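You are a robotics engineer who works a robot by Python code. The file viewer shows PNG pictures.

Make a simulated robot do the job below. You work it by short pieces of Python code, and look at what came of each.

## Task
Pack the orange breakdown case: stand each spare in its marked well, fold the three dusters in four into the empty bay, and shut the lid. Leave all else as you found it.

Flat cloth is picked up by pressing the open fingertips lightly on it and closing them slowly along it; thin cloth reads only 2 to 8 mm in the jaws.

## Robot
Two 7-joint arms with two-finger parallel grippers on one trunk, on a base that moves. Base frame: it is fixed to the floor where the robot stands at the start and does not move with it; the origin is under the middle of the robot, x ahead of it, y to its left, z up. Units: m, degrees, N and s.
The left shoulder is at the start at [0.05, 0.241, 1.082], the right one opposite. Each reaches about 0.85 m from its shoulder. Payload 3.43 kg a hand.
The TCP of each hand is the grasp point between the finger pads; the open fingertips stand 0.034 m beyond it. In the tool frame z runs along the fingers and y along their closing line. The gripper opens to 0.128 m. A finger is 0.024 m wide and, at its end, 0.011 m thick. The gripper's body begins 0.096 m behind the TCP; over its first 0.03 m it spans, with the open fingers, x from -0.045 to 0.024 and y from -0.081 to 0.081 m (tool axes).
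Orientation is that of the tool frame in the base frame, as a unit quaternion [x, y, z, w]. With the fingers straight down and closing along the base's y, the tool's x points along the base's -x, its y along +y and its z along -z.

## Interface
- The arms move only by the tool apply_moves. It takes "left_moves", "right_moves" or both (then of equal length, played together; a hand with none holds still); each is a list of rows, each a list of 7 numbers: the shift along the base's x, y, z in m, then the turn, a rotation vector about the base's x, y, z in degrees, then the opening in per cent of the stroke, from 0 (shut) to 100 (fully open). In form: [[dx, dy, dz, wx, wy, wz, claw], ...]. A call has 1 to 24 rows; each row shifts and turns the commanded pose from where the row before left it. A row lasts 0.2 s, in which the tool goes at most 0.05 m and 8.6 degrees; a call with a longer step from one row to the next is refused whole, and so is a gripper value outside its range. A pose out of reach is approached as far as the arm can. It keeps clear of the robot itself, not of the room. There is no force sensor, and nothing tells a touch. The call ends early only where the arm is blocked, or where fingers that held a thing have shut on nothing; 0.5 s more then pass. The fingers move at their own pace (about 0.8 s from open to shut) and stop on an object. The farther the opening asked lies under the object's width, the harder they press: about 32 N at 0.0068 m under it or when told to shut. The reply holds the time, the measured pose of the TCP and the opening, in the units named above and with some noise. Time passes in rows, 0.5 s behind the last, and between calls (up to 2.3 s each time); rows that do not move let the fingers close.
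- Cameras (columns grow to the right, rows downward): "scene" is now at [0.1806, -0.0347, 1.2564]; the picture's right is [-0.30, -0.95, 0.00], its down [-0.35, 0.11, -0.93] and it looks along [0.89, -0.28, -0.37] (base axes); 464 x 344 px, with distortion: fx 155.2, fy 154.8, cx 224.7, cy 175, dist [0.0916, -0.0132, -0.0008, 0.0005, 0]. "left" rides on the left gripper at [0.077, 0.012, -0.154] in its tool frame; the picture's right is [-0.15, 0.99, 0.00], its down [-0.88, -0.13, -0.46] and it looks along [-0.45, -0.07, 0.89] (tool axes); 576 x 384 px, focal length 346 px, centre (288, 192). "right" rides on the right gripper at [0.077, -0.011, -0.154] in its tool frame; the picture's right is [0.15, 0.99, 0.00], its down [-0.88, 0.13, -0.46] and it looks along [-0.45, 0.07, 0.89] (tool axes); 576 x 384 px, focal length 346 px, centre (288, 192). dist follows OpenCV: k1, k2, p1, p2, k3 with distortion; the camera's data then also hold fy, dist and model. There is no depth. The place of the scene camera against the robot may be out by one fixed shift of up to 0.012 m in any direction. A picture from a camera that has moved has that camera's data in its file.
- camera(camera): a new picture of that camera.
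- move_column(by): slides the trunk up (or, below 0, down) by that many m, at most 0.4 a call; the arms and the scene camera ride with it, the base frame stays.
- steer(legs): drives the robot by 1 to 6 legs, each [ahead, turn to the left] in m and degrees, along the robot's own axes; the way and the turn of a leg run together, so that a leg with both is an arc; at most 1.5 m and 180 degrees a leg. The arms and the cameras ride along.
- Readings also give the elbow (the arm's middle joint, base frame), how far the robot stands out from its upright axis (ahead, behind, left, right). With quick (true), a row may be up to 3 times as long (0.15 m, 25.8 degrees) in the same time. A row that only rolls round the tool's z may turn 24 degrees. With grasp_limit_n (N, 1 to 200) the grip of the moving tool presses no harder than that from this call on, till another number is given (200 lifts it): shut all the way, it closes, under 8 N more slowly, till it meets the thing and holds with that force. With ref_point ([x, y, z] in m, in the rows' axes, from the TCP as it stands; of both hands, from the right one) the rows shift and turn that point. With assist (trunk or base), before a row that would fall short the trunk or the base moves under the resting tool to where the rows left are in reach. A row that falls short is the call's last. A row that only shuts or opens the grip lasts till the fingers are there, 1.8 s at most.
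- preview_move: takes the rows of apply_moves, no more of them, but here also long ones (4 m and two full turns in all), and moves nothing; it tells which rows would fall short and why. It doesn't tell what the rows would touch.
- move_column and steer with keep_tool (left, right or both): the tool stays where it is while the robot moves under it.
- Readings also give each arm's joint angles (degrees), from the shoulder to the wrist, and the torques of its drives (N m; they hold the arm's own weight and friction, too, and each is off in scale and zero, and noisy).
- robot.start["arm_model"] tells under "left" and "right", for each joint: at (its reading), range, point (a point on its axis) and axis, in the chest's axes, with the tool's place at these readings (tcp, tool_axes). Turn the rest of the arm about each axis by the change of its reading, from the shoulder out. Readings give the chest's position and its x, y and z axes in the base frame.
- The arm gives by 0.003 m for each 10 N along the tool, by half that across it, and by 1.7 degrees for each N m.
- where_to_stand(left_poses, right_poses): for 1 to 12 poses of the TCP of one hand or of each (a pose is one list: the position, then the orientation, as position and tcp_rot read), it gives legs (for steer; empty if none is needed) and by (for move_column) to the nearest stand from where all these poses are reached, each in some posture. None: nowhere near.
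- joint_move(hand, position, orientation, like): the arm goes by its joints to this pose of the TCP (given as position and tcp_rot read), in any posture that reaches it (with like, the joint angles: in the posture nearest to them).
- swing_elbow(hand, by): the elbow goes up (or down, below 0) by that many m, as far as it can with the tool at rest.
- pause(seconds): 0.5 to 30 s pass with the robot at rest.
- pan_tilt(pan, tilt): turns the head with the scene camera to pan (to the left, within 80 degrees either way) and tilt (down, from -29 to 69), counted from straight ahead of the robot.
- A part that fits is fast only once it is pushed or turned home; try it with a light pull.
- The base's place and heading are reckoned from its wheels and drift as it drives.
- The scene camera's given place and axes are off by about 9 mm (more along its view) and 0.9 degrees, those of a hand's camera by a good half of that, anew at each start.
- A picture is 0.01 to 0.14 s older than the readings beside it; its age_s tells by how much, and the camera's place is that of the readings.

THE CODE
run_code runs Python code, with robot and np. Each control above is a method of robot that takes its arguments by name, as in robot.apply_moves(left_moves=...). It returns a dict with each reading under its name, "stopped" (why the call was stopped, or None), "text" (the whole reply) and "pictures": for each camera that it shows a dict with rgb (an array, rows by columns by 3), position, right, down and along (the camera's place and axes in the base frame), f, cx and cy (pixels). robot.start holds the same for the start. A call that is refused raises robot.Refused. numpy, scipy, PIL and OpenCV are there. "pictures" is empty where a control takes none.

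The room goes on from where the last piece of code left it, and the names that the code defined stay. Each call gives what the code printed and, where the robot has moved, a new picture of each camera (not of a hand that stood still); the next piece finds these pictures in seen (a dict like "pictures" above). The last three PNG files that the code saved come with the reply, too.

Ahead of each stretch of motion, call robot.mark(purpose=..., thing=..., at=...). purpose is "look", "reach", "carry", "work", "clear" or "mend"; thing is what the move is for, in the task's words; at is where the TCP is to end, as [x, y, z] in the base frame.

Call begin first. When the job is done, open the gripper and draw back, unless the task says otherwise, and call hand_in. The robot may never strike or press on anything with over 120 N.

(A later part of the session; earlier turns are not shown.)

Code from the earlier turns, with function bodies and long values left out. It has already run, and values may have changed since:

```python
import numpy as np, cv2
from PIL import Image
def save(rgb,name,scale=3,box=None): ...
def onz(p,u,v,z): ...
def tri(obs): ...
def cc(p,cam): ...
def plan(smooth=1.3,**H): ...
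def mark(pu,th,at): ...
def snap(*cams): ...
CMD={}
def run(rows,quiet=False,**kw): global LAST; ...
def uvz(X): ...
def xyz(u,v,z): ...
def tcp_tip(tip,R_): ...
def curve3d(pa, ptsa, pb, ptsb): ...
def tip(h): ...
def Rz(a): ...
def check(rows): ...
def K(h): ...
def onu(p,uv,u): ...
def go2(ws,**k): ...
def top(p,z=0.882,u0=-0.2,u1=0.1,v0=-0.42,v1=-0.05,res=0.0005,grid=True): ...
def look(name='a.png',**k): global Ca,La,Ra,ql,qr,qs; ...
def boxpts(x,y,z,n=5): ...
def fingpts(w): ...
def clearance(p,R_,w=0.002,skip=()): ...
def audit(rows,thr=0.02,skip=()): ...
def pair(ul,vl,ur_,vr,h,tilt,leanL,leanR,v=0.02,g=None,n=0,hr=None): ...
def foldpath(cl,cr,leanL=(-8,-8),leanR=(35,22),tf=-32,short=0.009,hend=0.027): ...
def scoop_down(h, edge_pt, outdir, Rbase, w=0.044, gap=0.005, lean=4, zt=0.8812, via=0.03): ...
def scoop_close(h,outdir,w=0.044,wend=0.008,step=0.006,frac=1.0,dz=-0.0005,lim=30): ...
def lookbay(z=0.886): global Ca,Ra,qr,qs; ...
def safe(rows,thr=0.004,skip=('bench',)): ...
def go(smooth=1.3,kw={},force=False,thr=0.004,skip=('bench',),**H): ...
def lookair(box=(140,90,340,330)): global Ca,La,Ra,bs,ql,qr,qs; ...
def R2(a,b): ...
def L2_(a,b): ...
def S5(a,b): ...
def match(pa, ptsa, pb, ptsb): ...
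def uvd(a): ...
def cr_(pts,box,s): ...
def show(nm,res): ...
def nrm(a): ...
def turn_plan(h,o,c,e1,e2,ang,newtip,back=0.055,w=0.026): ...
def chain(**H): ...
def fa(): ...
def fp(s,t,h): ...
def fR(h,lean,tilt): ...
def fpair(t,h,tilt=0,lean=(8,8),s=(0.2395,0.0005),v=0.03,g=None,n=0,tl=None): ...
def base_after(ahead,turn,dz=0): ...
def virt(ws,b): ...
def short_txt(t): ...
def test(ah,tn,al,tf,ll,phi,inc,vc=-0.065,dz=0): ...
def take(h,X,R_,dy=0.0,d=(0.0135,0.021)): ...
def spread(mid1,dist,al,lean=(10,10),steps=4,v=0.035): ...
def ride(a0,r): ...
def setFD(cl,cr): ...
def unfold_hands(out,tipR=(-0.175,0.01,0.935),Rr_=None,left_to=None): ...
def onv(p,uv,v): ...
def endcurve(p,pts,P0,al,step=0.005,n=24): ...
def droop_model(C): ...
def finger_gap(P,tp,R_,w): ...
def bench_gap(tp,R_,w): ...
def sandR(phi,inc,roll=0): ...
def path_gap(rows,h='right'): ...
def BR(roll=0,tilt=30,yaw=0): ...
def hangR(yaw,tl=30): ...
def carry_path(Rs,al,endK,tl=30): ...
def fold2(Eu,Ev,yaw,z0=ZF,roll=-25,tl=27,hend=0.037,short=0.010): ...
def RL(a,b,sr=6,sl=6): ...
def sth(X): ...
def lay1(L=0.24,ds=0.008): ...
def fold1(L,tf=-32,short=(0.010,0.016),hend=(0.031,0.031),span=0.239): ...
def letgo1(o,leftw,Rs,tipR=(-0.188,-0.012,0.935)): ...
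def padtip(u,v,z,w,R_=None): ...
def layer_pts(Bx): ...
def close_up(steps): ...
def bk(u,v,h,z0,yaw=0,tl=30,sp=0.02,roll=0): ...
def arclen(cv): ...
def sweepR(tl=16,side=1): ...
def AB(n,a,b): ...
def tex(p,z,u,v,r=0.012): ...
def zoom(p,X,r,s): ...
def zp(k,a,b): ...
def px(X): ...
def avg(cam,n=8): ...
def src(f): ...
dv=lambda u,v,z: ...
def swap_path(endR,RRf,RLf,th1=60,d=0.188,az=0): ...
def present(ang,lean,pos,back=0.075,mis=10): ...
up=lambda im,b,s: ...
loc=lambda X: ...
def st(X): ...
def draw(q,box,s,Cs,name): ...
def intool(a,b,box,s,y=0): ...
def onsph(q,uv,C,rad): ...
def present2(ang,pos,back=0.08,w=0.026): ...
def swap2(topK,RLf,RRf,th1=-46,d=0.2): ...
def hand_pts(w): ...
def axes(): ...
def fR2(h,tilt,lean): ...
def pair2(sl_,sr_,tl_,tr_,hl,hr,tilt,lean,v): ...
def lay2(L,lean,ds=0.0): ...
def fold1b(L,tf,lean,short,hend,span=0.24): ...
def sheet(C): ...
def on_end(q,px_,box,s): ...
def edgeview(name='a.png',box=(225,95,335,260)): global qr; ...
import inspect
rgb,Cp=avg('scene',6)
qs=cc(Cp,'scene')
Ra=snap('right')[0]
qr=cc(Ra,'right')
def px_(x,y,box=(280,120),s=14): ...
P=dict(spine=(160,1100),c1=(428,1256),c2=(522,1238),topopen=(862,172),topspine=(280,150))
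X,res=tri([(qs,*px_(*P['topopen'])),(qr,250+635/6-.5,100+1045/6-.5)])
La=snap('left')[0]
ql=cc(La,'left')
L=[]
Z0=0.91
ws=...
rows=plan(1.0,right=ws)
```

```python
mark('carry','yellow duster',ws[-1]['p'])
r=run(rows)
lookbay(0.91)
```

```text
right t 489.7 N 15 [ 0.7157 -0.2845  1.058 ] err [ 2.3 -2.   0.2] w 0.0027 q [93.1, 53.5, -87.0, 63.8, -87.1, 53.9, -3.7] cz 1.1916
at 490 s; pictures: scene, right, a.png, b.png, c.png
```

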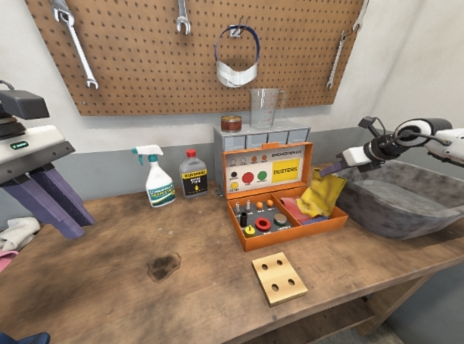

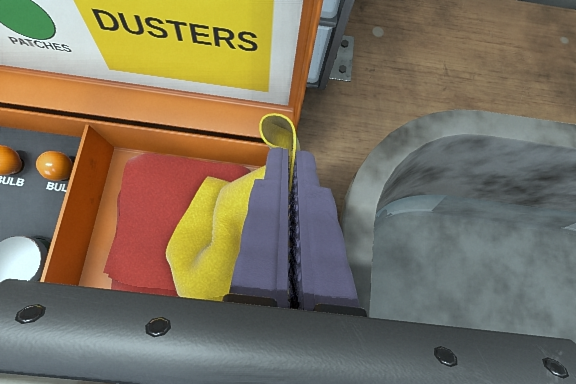

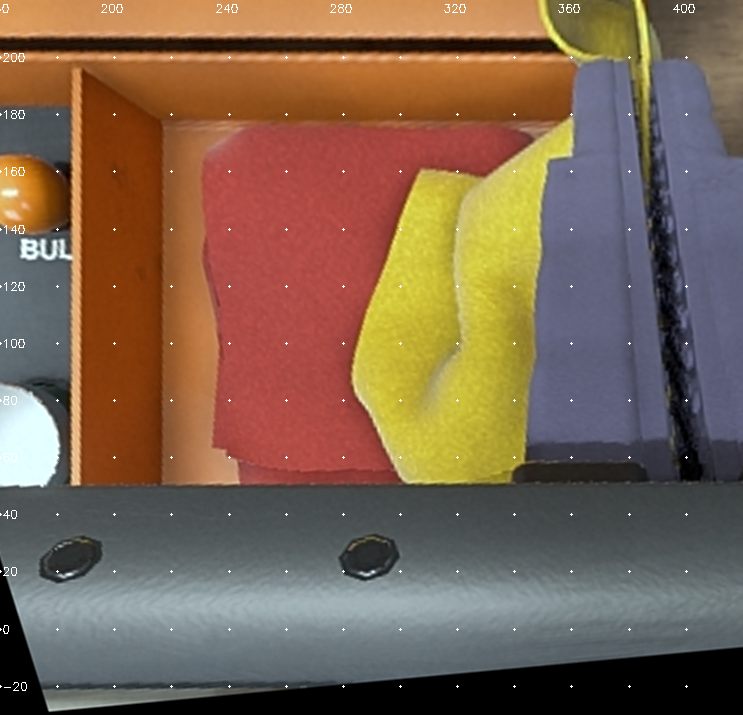

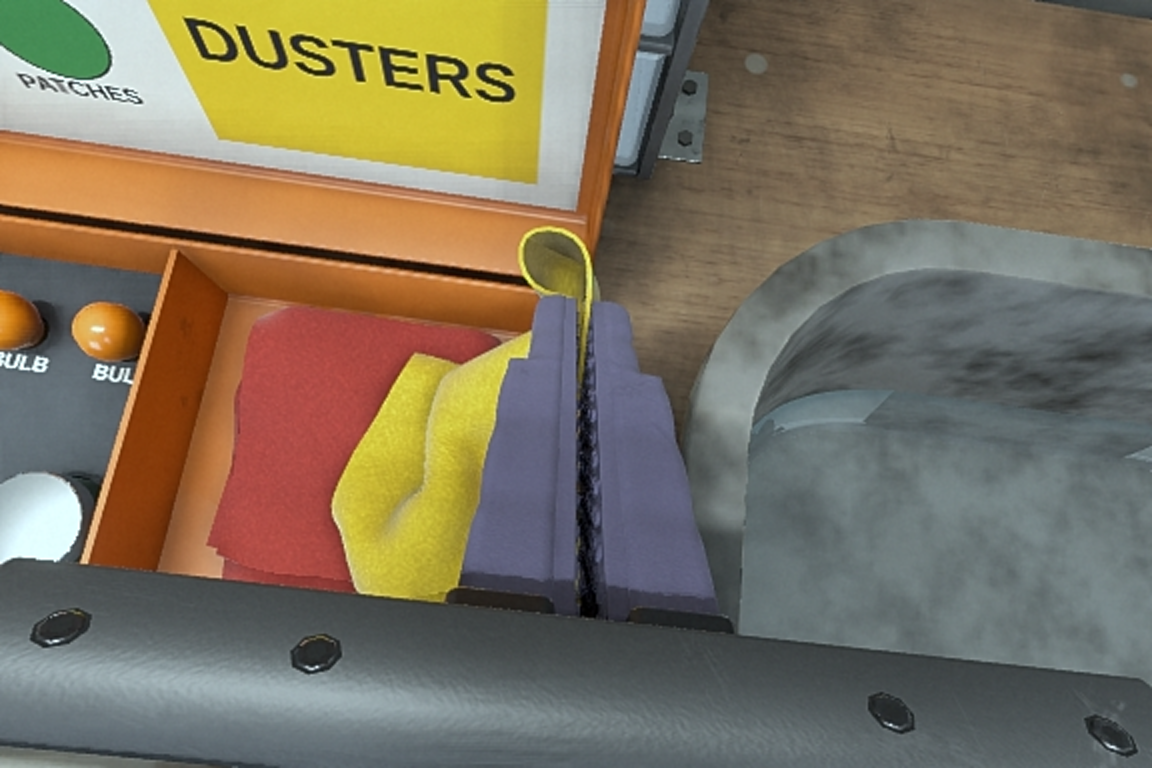

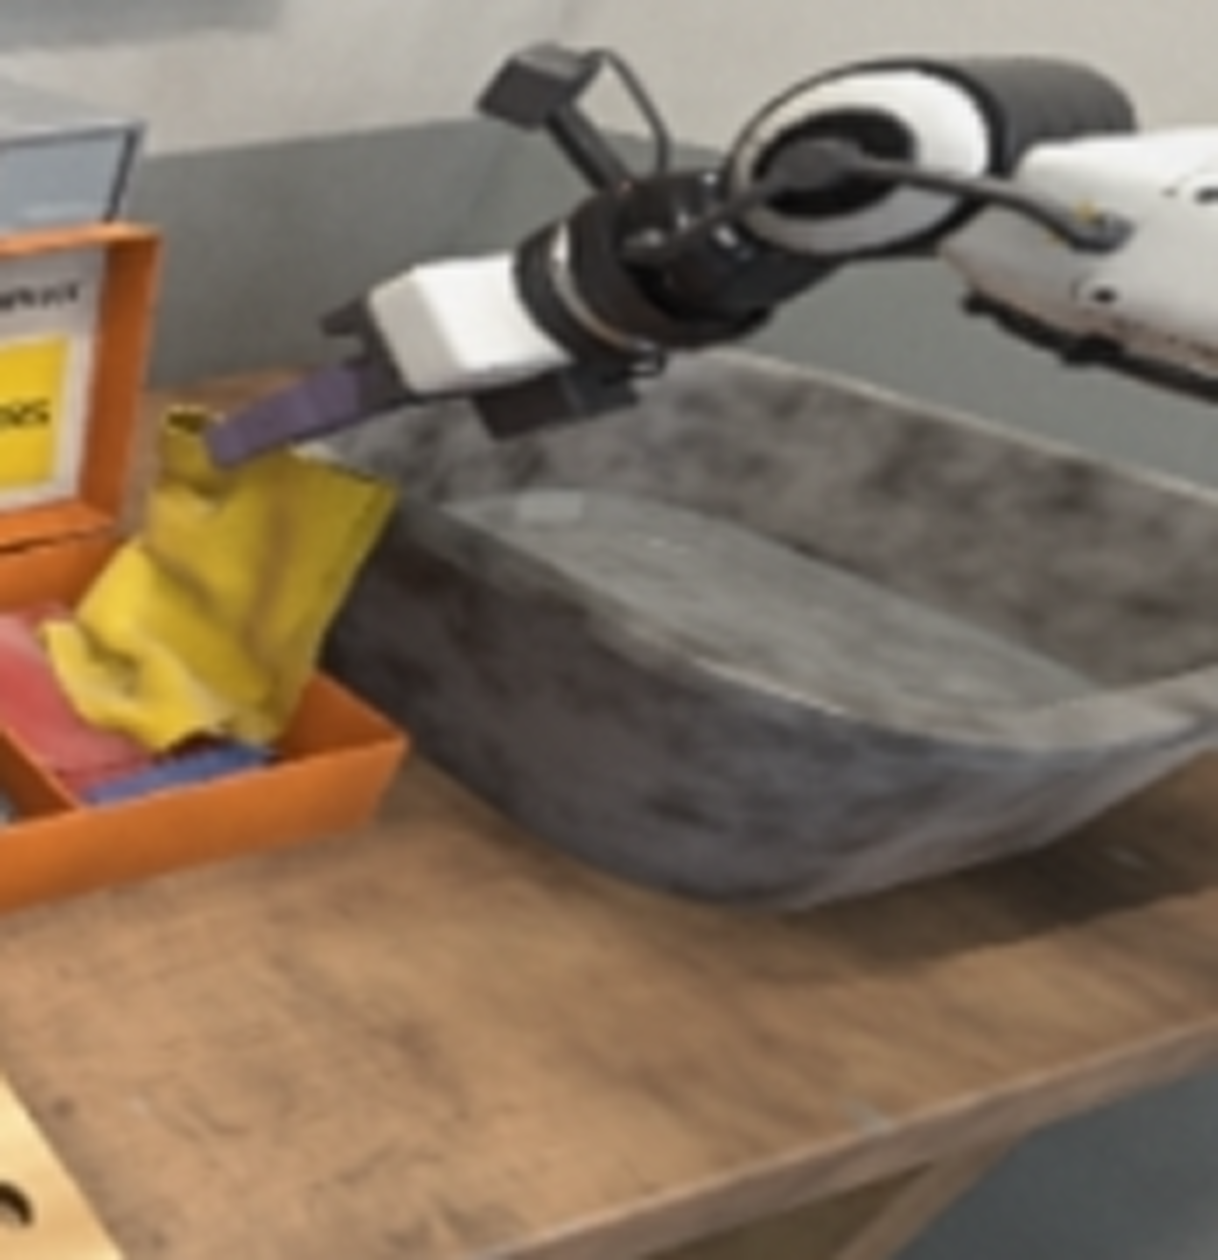

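```python
rgb,Cp=avg('scene',6); qs=cc(Cp,'scene'); qs['rgb']=rgb
save(rgb,'a.png',16,(285,160,355,230)); save(Ra['rgb'],'b.png',6,(130,130,300,310))
```

```text
at 490 s; pictures: a.png, b.png
```

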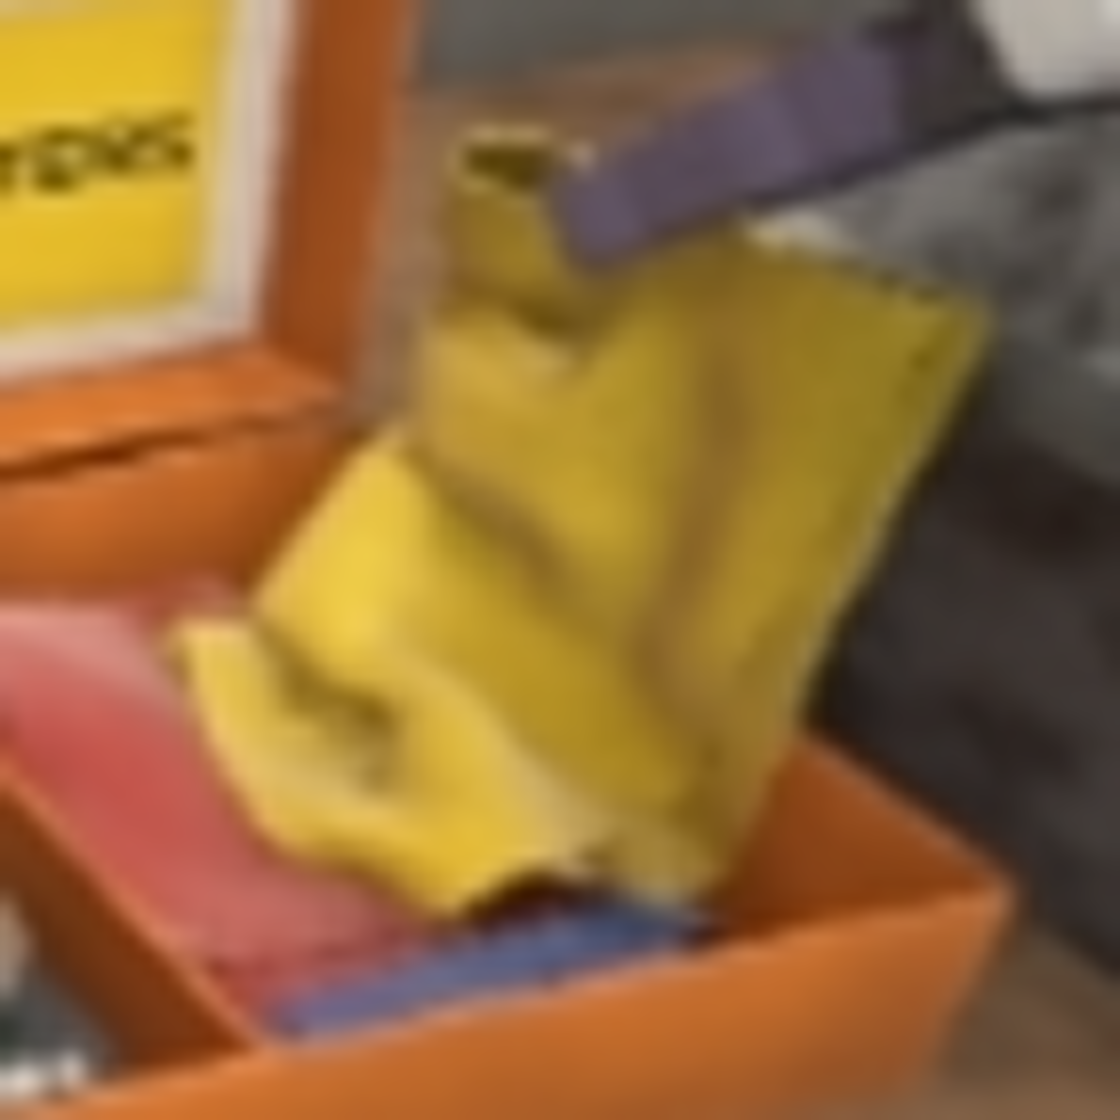

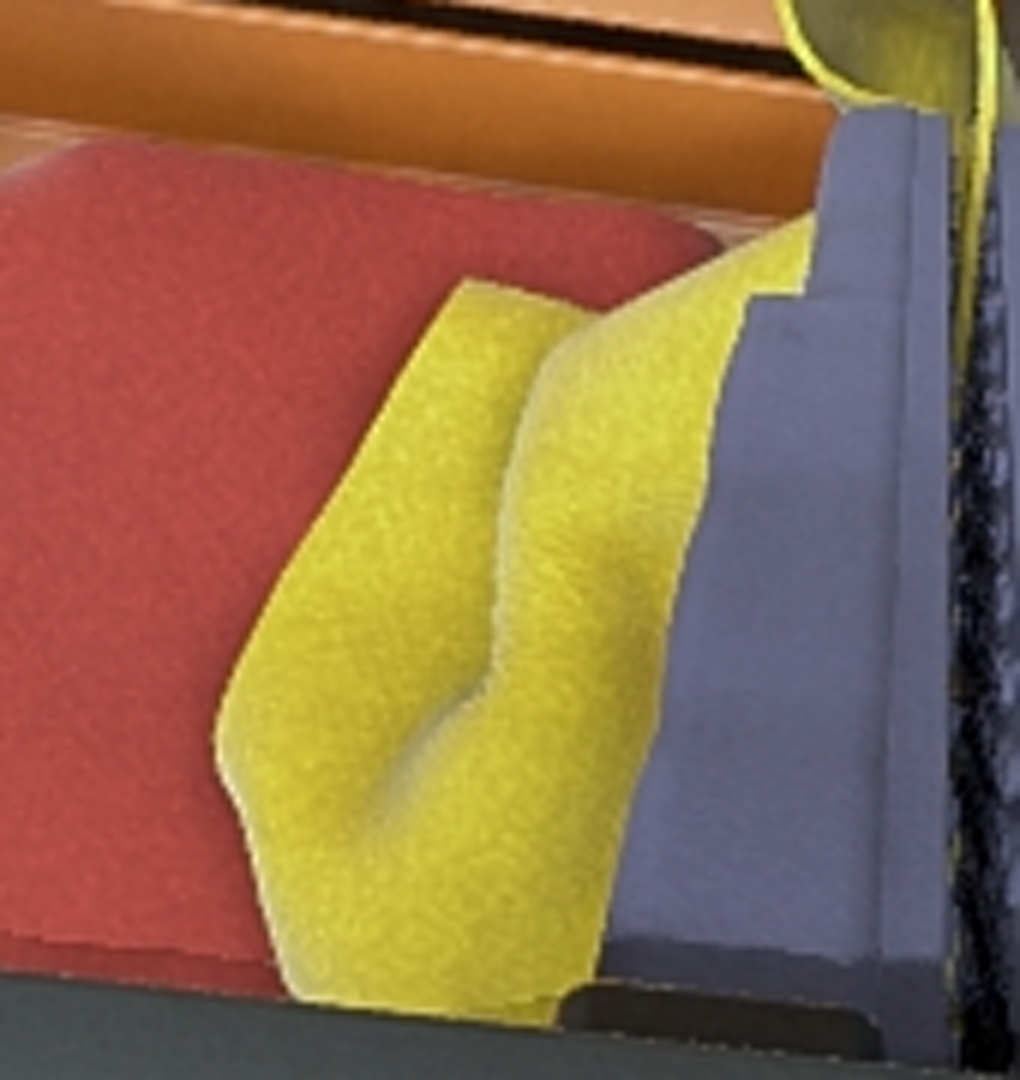

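```python
ws=[bk(0.118,0.325,0.22,Z0,2,42,.022,-6),bk(0.116,0.295,0.282,Z0,2,40,.018,-14),bk(0.114,0.222,0.285,Z0,2,40,.012,-20),]
rows=plan(1.2,right=ws);print(check(rows));audit(rows,0.04)
mark('mend','yellow duster',ws[-1]['p'])
r=go(right=ws,smooth=1.2)
robot.pause(seconds=0.8)
rgb,Cp=avg('scene',6); qs=cc(Cp,'scene'); qs['rgb']=rgb; Ra=snap('right')[0]; qr=cc(Ra,'right')
save(rgb,'a.png',12,(275,125,350,225)); save(Ra['rgb'],'b.png',5,(130,90,370,320))
```

```text
every row is in reach
right 16 {'tub': (0.0289, 0)}
right t 493.6 N 16 [ 0.7231 -0.1289  1.2053] err [ 2.2 -1.7  0.7] w 0.0027 q [115.3, 40.2, -94.1, 83.1, -105.4, 76.3, 23.1] cz 1.1907
at 495 s; pictures: scene, right, a.png, b.png
```

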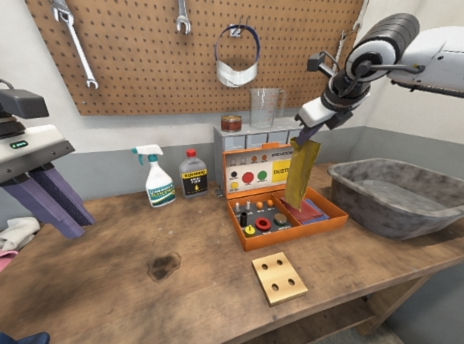

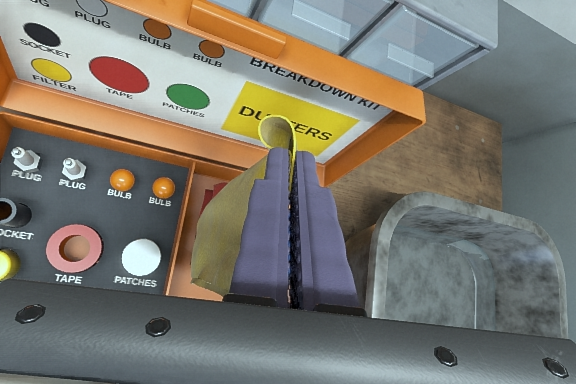

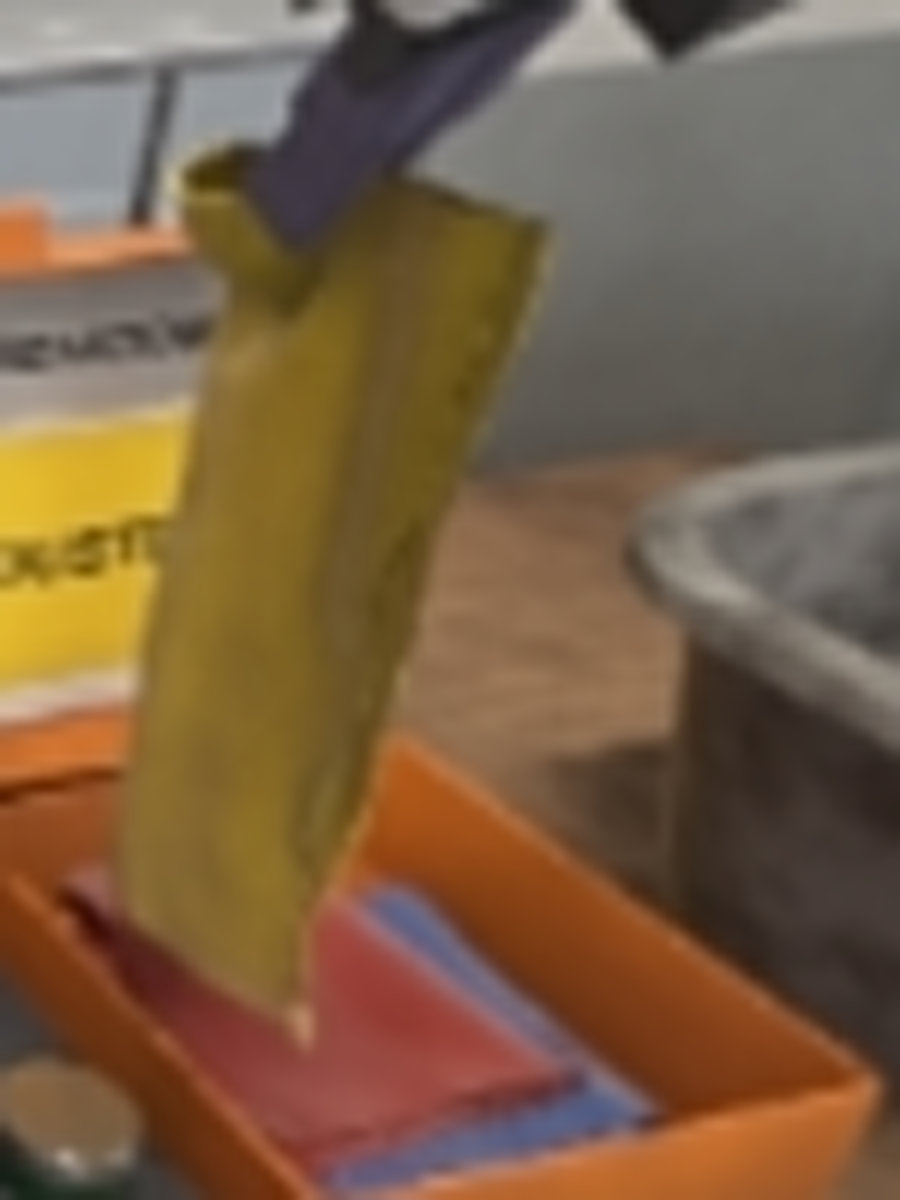

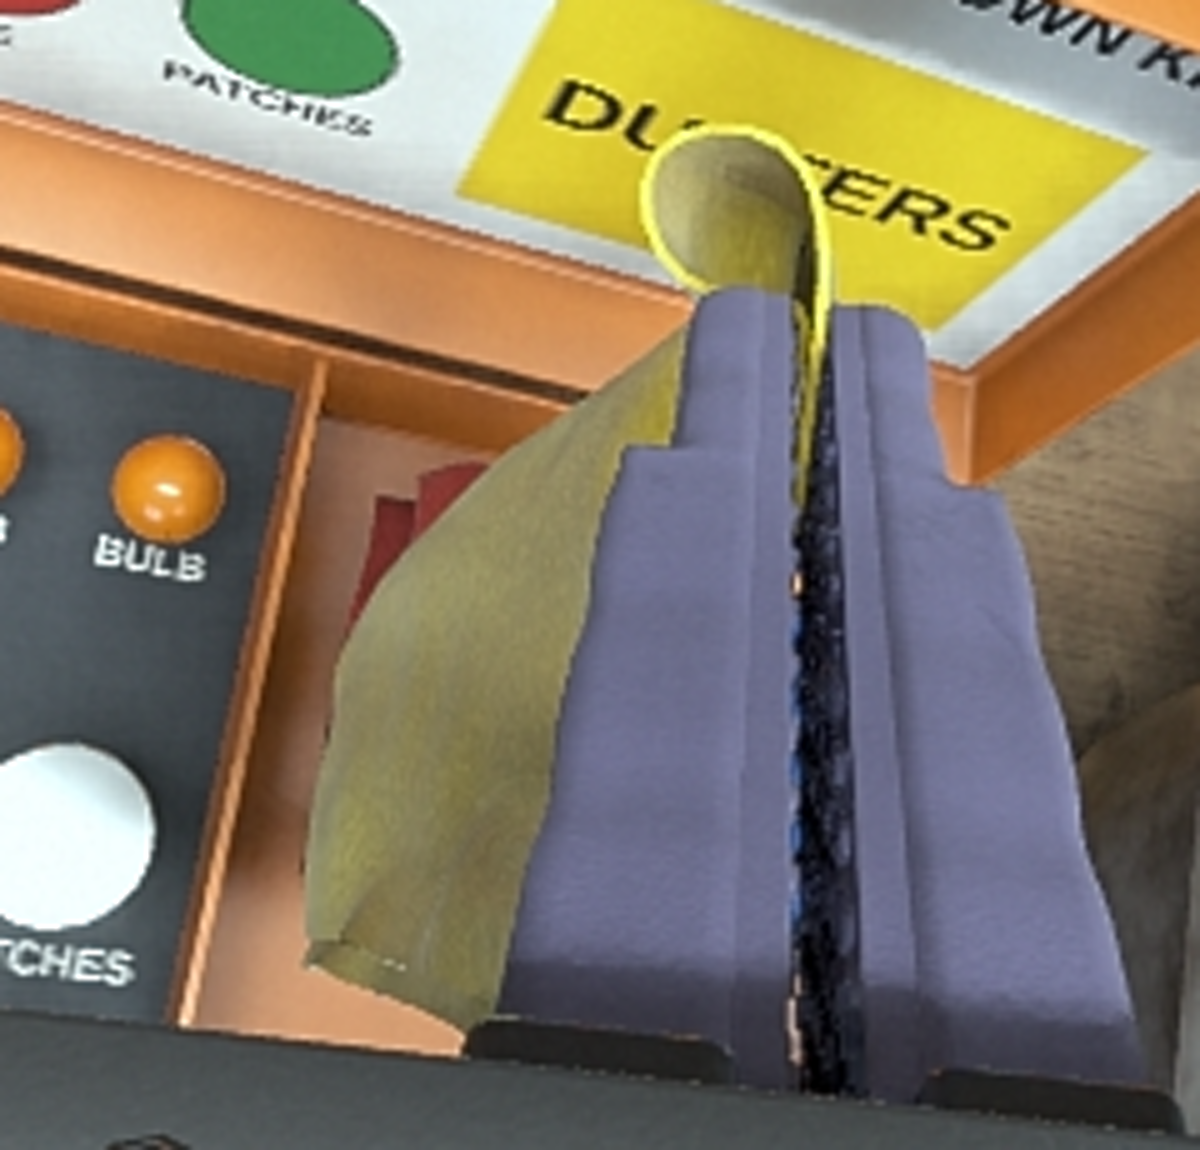

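```python
S=lambda x,y:px_(x,y,(275,125),12); Hh=lambda x,y:px_(x,y,(130,90),5)
print('K',uvz(K('right')))
for n,a,b in (('c2',(308,1050),(305,968)),('c1',(292,1018),(313,941))):
    X,res=tri([(qs,*S(*a)),(qr,*Hh(*b))]);print(n,uvz(X),np.round(res,4))
out=curve3d(qs,[S(*p) for p in ((120,900),(132,927),(165,955),(200,976),(250,1000),(290,1017))],qr,[Hh(*p) for p in ((420,540),(375,590),(337,665),(328,740),(310,820),(308,900),(313,941))])
for X,res in out: print(uvz(X),round(float(np.max(res)),4))
print('topopen',[np.round(uvz(onv(qs,S(548,225),v)),3) for v in (0.2,0.22,0.243,0.27)])
```

```text
K [0.114 0.222 1.195]
c2 [0.043  0.225  0.9515] [0.001 0.001]
c1 [0.0497 0.2241 0.958 ] [0.0004 0.0004]
[0.125  0.2231 0.9435] 0.0
[0.1139 0.2202 0.9416] 0.0
[0.0982 0.2208 0.9426] 0.0001
[0.0813 0.2198 0.9483] 0.0
[0.062  0.221  0.9549] 0.0
[0.0498 0.2239 0.9582] 0.0002
topopen [array([0.024, 0.2  , 1.209]), array([0.043, 0.22 , 1.201]), array([0.064, 0.243, 1.192]), array([0.088, 0.27 , 1.181])]
at 495 s; pictures: none, as the robot has not moved
```

```python
A=lambda u,v,z,tl,sp,roll,yaw=2: bk(u,v,z-Z0,Z0,yaw,tl,sp,roll)
ws=[A(0.114,0.212,1.176,41,.008,-20),A(0.114,0.214,1.167,42,.008,-20),A(0.115,0.255,1.151,42,.014,-20),A(0.117,0.305,1.134,42,.016,-20)]
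rows=plan(1.0,right=ws);print(check(rows));audit(rows,0.04)
mark('carry','yellow duster',ws[-1]['p'])
r=go(right=ws,smooth=1.0)
rgb,Cp=avg('scene',6); qs=cc(Cp,'scene'); qs['rgb']=rgb; Ra=snap('right')[0]; qr=cc(Ra,'right')
save(rgb,'a.png',12,(275,135,355,230)); save(Ra['rgb'],'b.png',4,(60,90,370,320))
```

```text
every row is in reach
right 12 {}
right t 497.4 N 12 [ 0.7178 -0.2123  1.1434] err [ 2.4 -2.1  0.2] w 0.0027 q [107.6, 50.1, -94.7, 82.8, -108.8, 64.9, 15.4] cz 1.1907
at 498 s; pictures: scene, right, a.png, b.png
```

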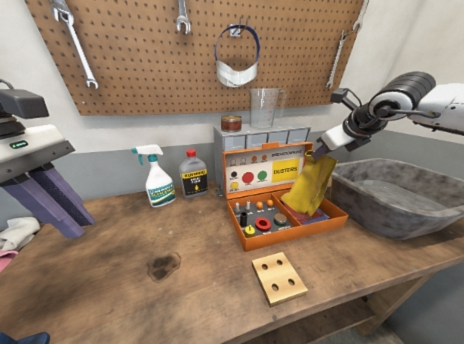

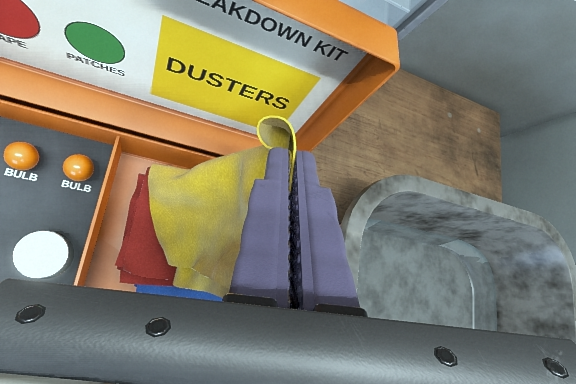

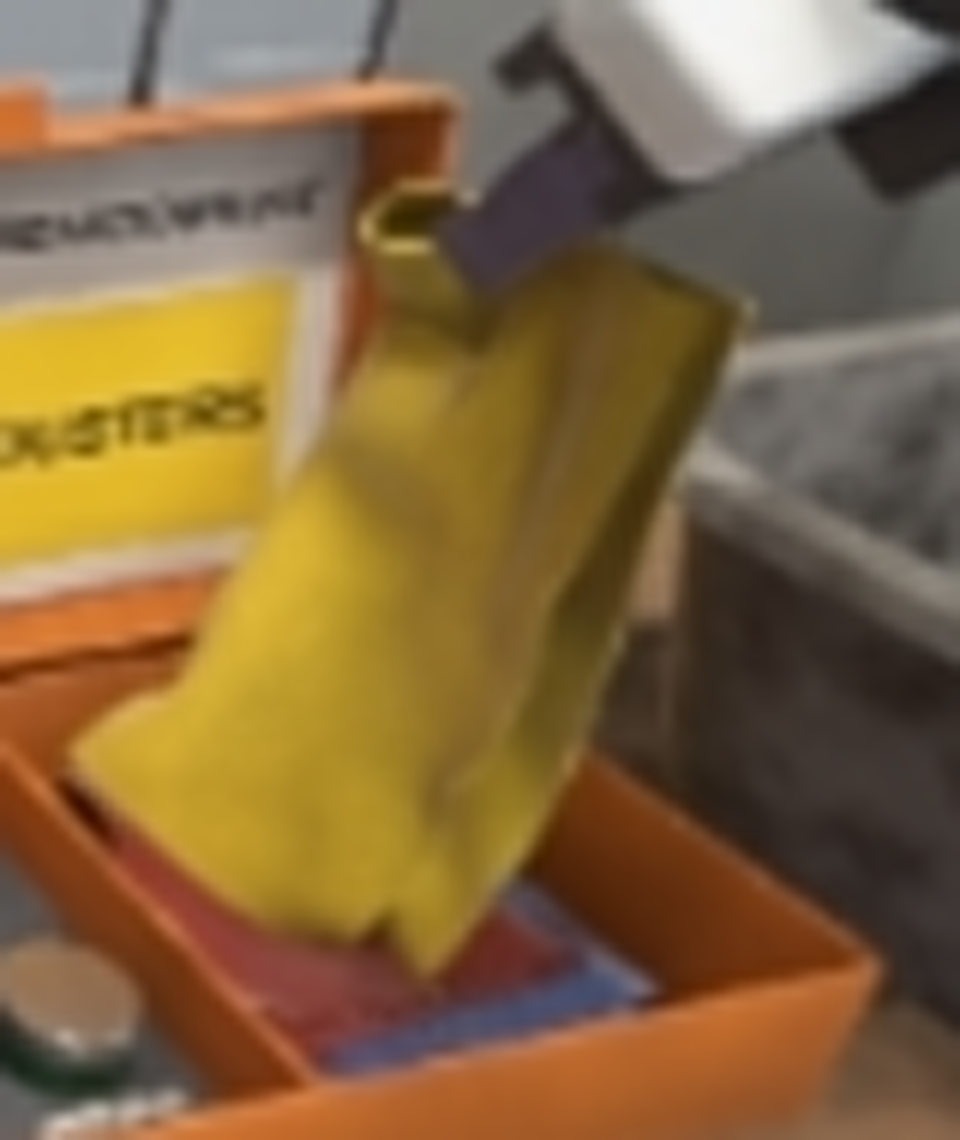

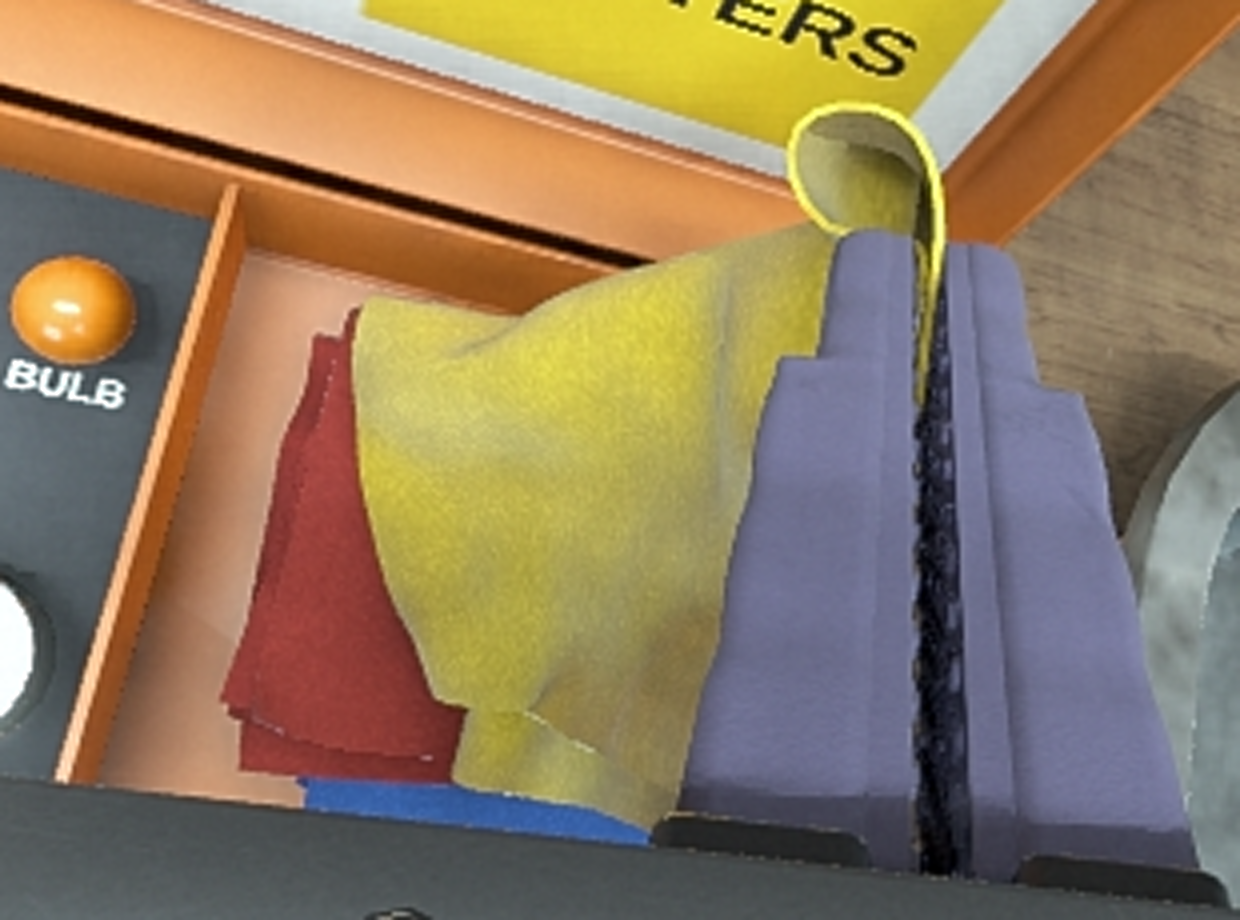

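```python
S=lambda x,y:px_(x,y,(275,135),12); Hh=lambda x,y:px_(x,y,(60,90),4)
print('K',uvz(K('right')))
for n,a,b in (('c2',(430,984),(454,782)),('c1',(285,930),(435,697)),('c1b',(355,942),(435,697)),('kink',(388,918),(527,710)),('spine',(72,755),(362,305))):
    X,res=tri([(qs,*S(*a)),(qr,*Hh(*b))]);print(n,uvz(X),np.round(res,4))
out=curve3d(qs,[S(*p) for p in ((72,755),(100,805),(160,845),(220,890),(285,930),(355,942),(388,918),(440,850))],qr,[Hh(*p) for p in ((362,305),(352,360),(358,460),(372,540),(395,610),(435,697),(470,708),(527,710),(595,750))])
for X,res in out: print(uvz(X),round(float(np.max(res)),4))
```

```text
K [0.117 0.305 1.134]
c2 [0.0509 0.2878 0.9062] [0. 0.]
c1 [0.0787 0.2717 0.9032] [0.0099 0.0099]
c1b [0.0717 0.2783 0.9068] [0.0001 0.0001]
kink [0.075  0.2993 0.9072] [0.0046 0.0046]
spine [0.1681 0.2379 0.9186] [0.0004 0.0004]
[0.1671 0.2377 0.9191] 0.0
[0.1508 0.2398 0.9087] 0.0
[0.1268 0.2469 0.9085] 0.0001
[0.1066 0.2559 0.9038] 0.0001
[0.088  0.2674 0.8997] 0.0001
[0.0717 0.2783 0.9068] 0.0001
[0.0701 0.2862 0.9166] 0.0
[0.0707 0.2986 0.9414] 0.0001
at 498 s; pictures: none, as the robot has not moved
```

```python
ws=[A(0.116,0.282,1.149,42,.010,-20,-6),A(0.114,0.252,1.156,42,.010,-20,-16)]
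rows=plan(1.0,right=ws);print(check(rows));audit(rows,0.04)
mark('mend','yellow duster',ws[-1]['p'])
r=go(right=ws,smooth=1.0)
def look2(bs=(270,135,355,230),bh=(60,90,370,320),ss=12,sh=4):
    global rgb,qs,qr,Ra,S,Hh
    rgb,Cp=avg('scene',6); qs=cc(Cp,'scene'); qs['rgb']=rgb; Ra=snap('right')[0]; qr=cc(Ra,'right')
    save(rgb,'a.png',ss,bs); save(Ra['rgb'],'b.png',sh,bh)
    S=lambda x,y:px_(x,y,bs,ss); Hh=lambda x,y:px_(x,y,bh,sh)
look2()
```

```text
every row is in reach
right 8 {}
right t 500.0 N 8 [ 0.7219 -0.1556  1.1661] err [ 2.5 -1.7  0.9] w 0.0027 q [111.9, 37.5, -97.7, 83.5, -115.7, 81.1, 42.8] cz 1.1924
at 500 s; pictures: scene, right, a.png, b.png
```

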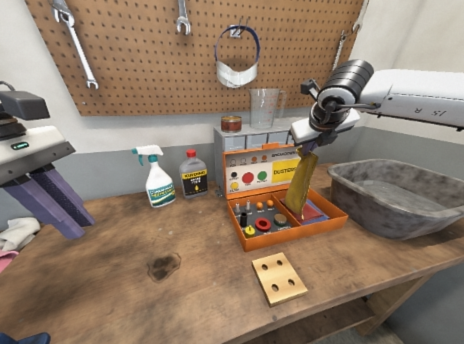

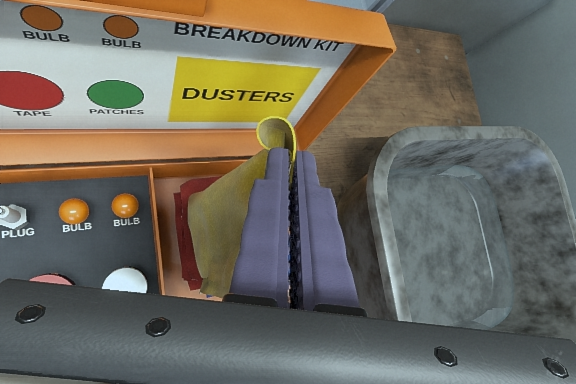

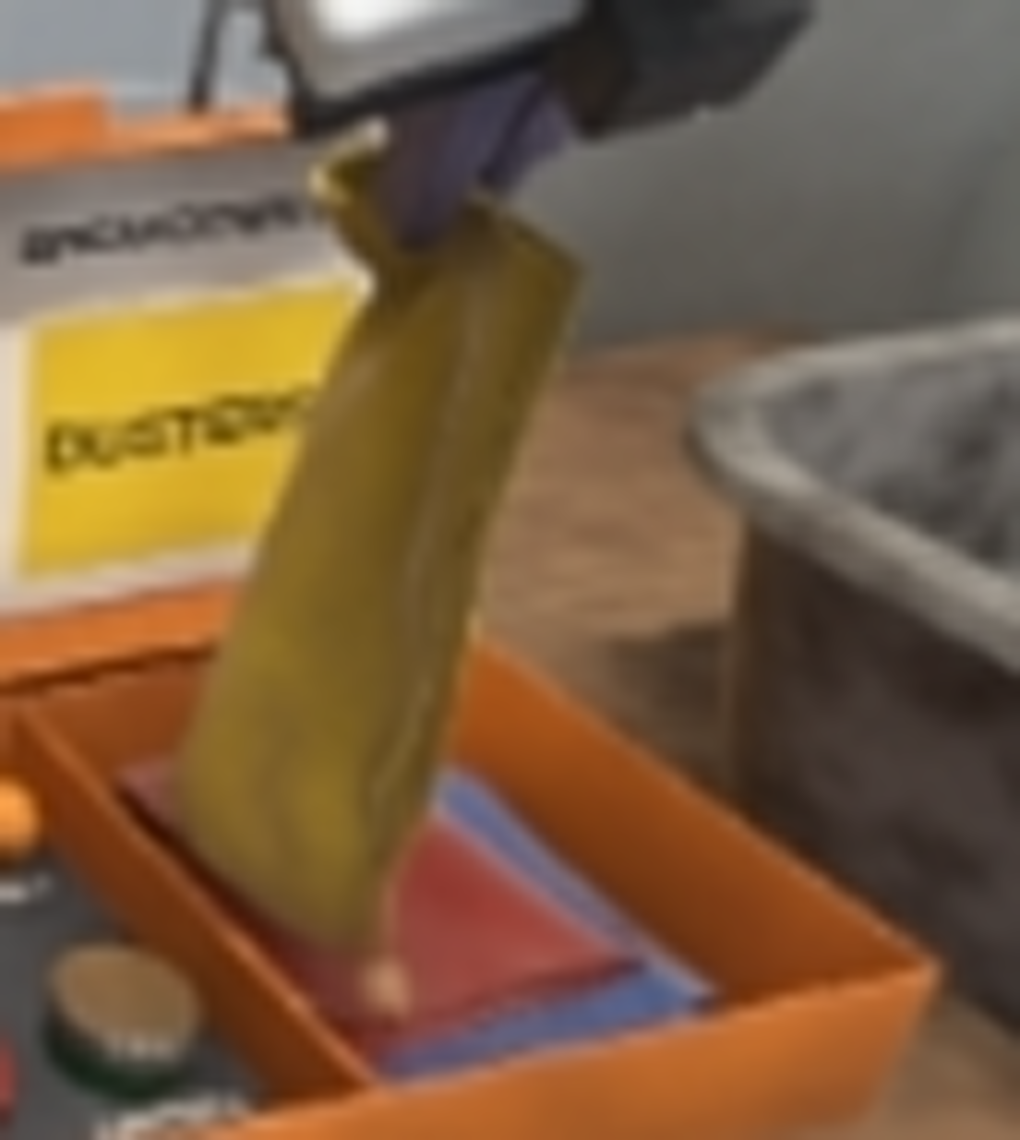

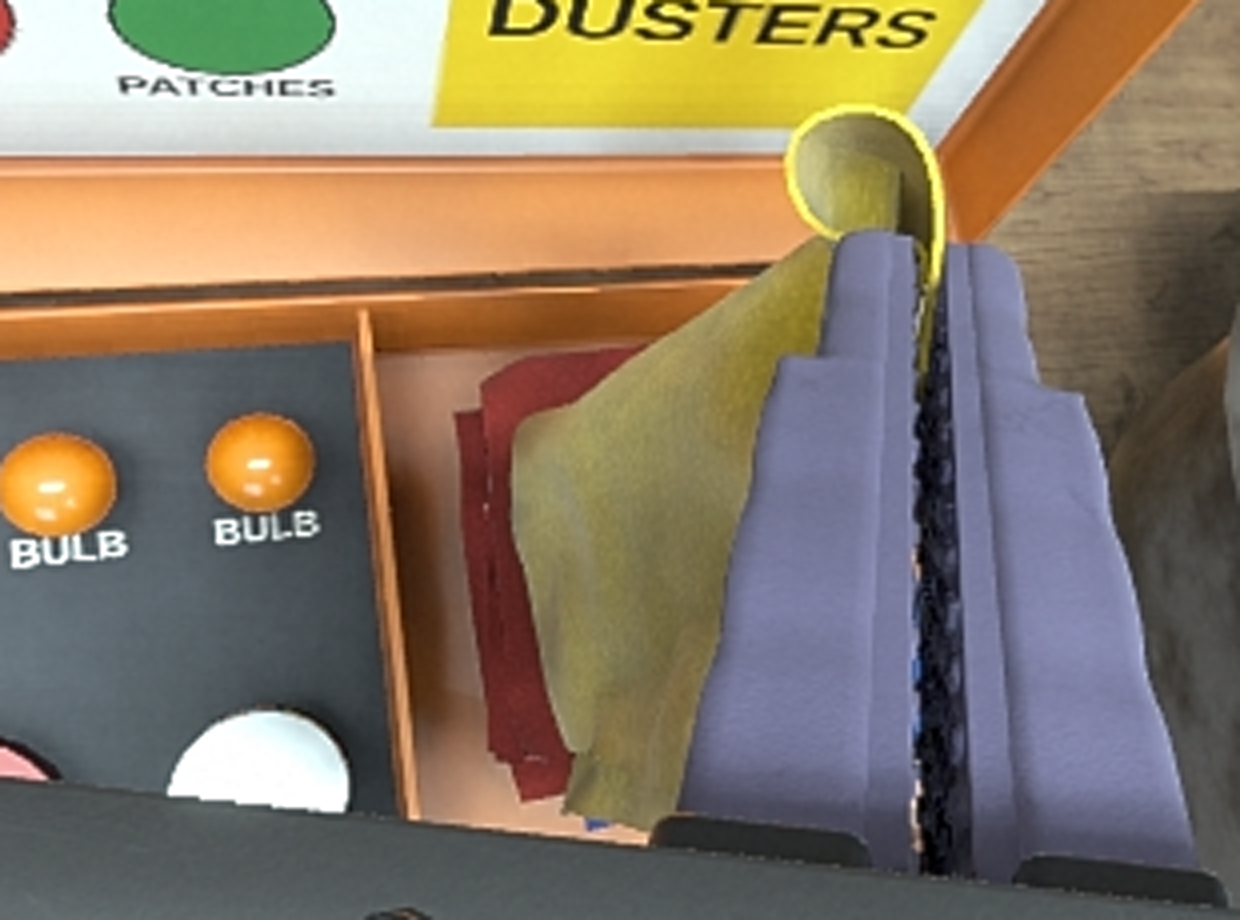

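```python
print('K',uvz(K('right')))
for n,a,b in (('c2',(392,1015),(563,813)),('c1',(345,955),(573,752)),('spine',(178,800),(517,428))):
    X,res=tri([(qs,*S(*a)),(qr,*Hh(*b))]);print(n,uvz(X),np.round(res,4))
out=curve3d(qs,[S(*p) for p in ((178,800),(200,845),(250,895),(300,935),(345,955))],qr,[Hh(*p) for p in ((540,412),(517,428),(512,520),(530,590),(545,680),(573,752))])
for X,res in out: print(uvz(X),round(float(np.max(res)),4))
print('topopen',[np.round(uvz(onv(qs,S(583,265),v)),3) for v in (0.2,0.22,0.243,0.27)])
```

```text
K [0.114 0.252 1.156]
c2 [0.0431 0.2441 0.914 ] [0.0004 0.0004]
c1 [0.0615 0.2452 0.9202] [0.0028 0.0028]
spine [0.153  0.246  0.9102] [0.0021 0.0021]
[0.1451 0.2419 0.9167] 0.0001
[0.1281 0.2399 0.9108] 0.0001
[0.1054 0.2432 0.9073] 0.0001
[0.0819 0.2436 0.9108] 0.0
[0.0665 0.2465 0.9159] 0.0001
topopen [array([0.018, 0.2  , 1.176]), array([0.036, 0.22 , 1.167]), array([0.056, 0.243, 1.155]), array([0.08 , 0.27 , 1.142])]
at 500 s; pictures: none, as the robot has not moved
```

```python
ws=[A(0.114,0.273,1.141,45,.010,-20,-16),A(0.115,0.302,1.116,46,.014,-20,-16),A(0.117,0.341,1.086,45,.016,-19,-15),A(0.120,0.376,1.055,43,.016,-17,-14)]
rows=plan(1.0,right=ws);print(check(rows));audit(rows,0.04)
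mark('carry','yellow duster',ws[-1]['p'])
r=go(right=ws,smooth=1.0)
look2((275,145,365,235),(40,90,400,320),12,3)
```

```text
every row is in reach
right 13 {'tub': (0.018, 12)}
right t 503.8 N 13 [ 0.715  -0.2812  1.0642] err [ 2.3 -2.6  0. ] w 0.0027 q [101.6, 50.0, -101.2, 77.1, -117.6, 58.8, 31.9] cz 1.191
at 504 s; pictures: scene, right, a.png, b.png
```

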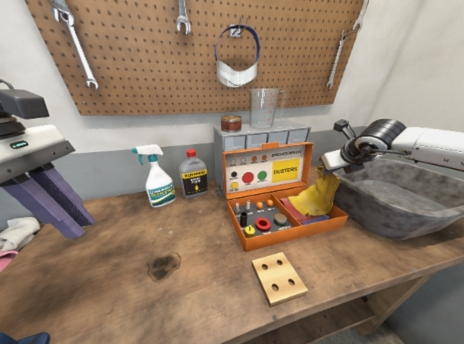

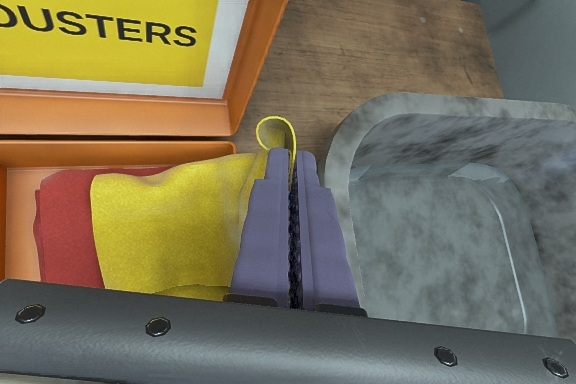

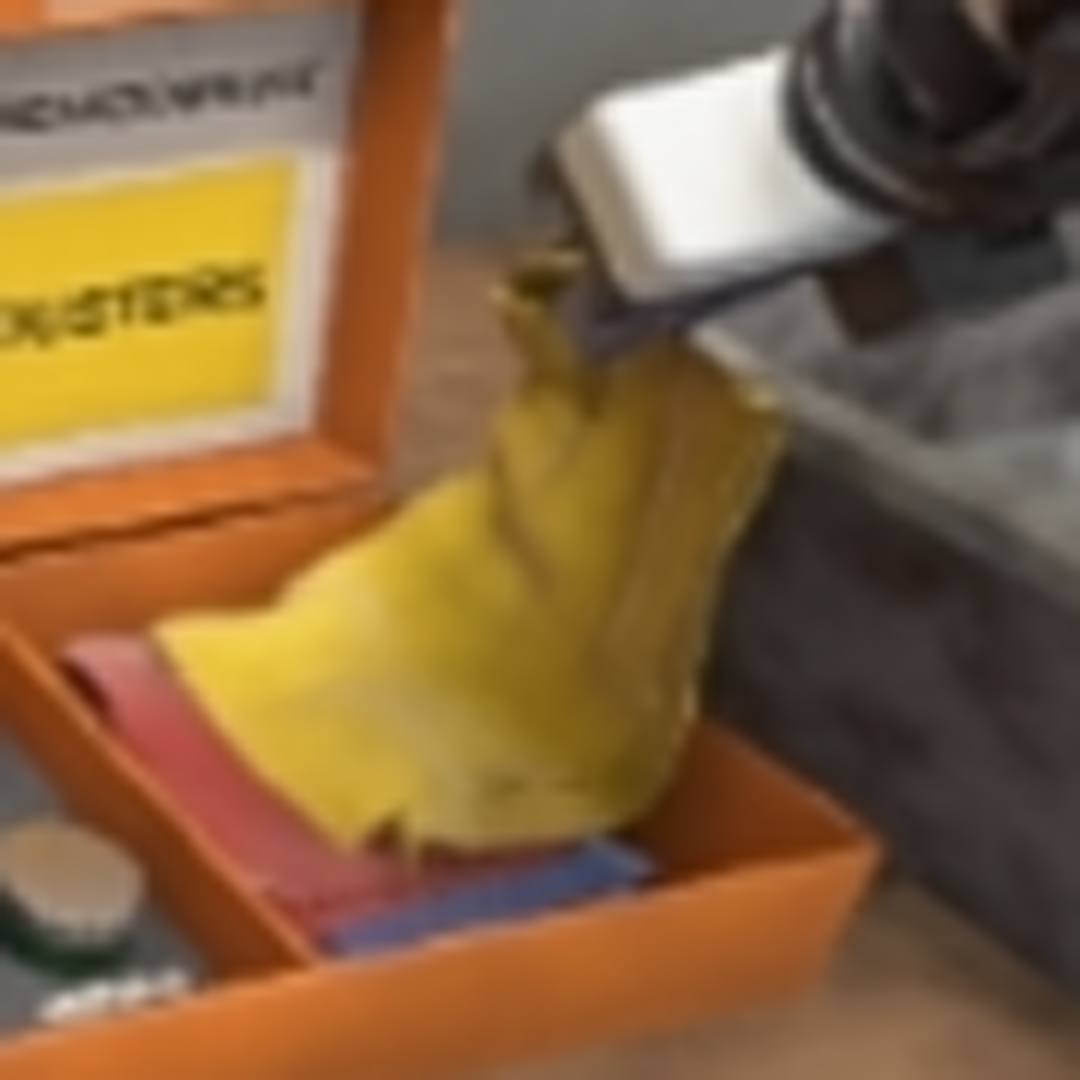

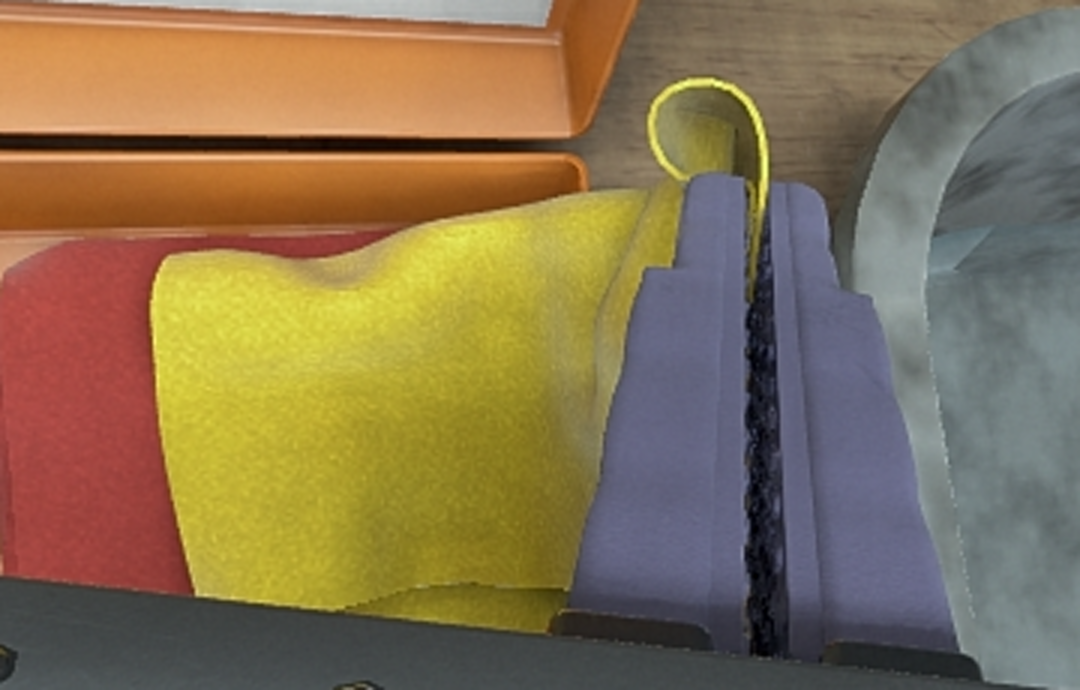

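```python
print('K',uvz(K('right')))
X,res=tri([(qs,*S(155,628)),(qr,*Hh(163,258))]);print('spine',uvz(X),np.round(res,4))
out=curve3d(qs,[S(*p) for p in ((155,628),(190,685),(240,755),(300,815),(348,852))],qr,[Hh(*p) for p in ((170,253),(152,300),(160,410),(178,510),(196,595),(215,690))])
for X,res in out: print(uvz(X),round(float(np.max(res)),4))
for n,p in dict(c1=(348,852),c2=(415,868),low1=(470,850),low2=(620,828)).items(): print(n,[np.round(uvz(onz(qs,*S(*p),z)),3) for z in (0.9,0.906,0.912)])
print('spine line')
out=curve3d(qs,[S(*p) for p in ((155,628),(210,612),(265,608),(310,565),(370,535),(430,490),(485,465),(500,405),(525,375))],qr,[Hh(*p) for p in ((165,256),(220,250),(320,258),(380,242),(420,222),(520,205),(600,190),(650,187),(680,180))])
for X,res in out: print(uvz(X),round(float(np.max(res)),4))
print('topopen',[np.round(uvz(onv(qs,S(780,400),v)),3) for v in (0.33,0.35,0.37,0.39)])
Image.fromarray(top(qr,0.912,-0.03,0.22,0.16,0.42,0.00035)).save('a.png')
```

```text
K [0.12  0.376 1.055]
spine [0.1675 0.2717 0.9155] [0.0005 0.0005]
[0.1674 0.2723 0.915 ] 0.0
[0.1412 0.2685 0.9103] 0.0001
[0.1138 0.2697 0.9012] 0.0001
[0.0875 0.2731 0.897 ] 0.0001
[0.069  0.2758 0.8974] 0.0
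c1 [array([0.067, 0.273, 0.9  ]), array([0.062, 0.268, 0.906]), array([0.057, 0.262, 0.912])]
c2 [array([0.056, 0.288, 0.9  ]), array([0.051, 0.282, 0.906]), array([0.046, 0.277, 0.912])]
low1 [array([0.058, 0.31 , 0.9  ]), array([0.053, 0.304, 0.906]), array([0.049, 0.298, 0.912])]
low2 [array([0.054, 0.363, 0.9  ]), array([0.05 , 0.356, 0.906]), array([0.045, 0.349, 0.912])]
spine line
[0.1693 0.274  0.9133] 0.0
[0.1679 0.2948 0.9172] 0.0001
[0.17   0.3206 0.9122] 0.0
[0.1736 0.3389 0.9257] 0.0001
[0.1756 0.3642 0.933 ] 0.0001
[0.1736 0.3824 0.951 ] 0.0001
[0.174  0.4039 0.9578] 0.0
[0.1603 0.3854 0.9948] 0.0
[0.1569 0.3873 1.0086] 0.0002
topopen [array([0.037, 0.33 , 1.077]), array([0.051, 0.35 , 1.066]), array([0.064, 0.37 , 1.054]), array([0.078, 0.39 , 1.043])]
at 504 s; pictures: a.png
```

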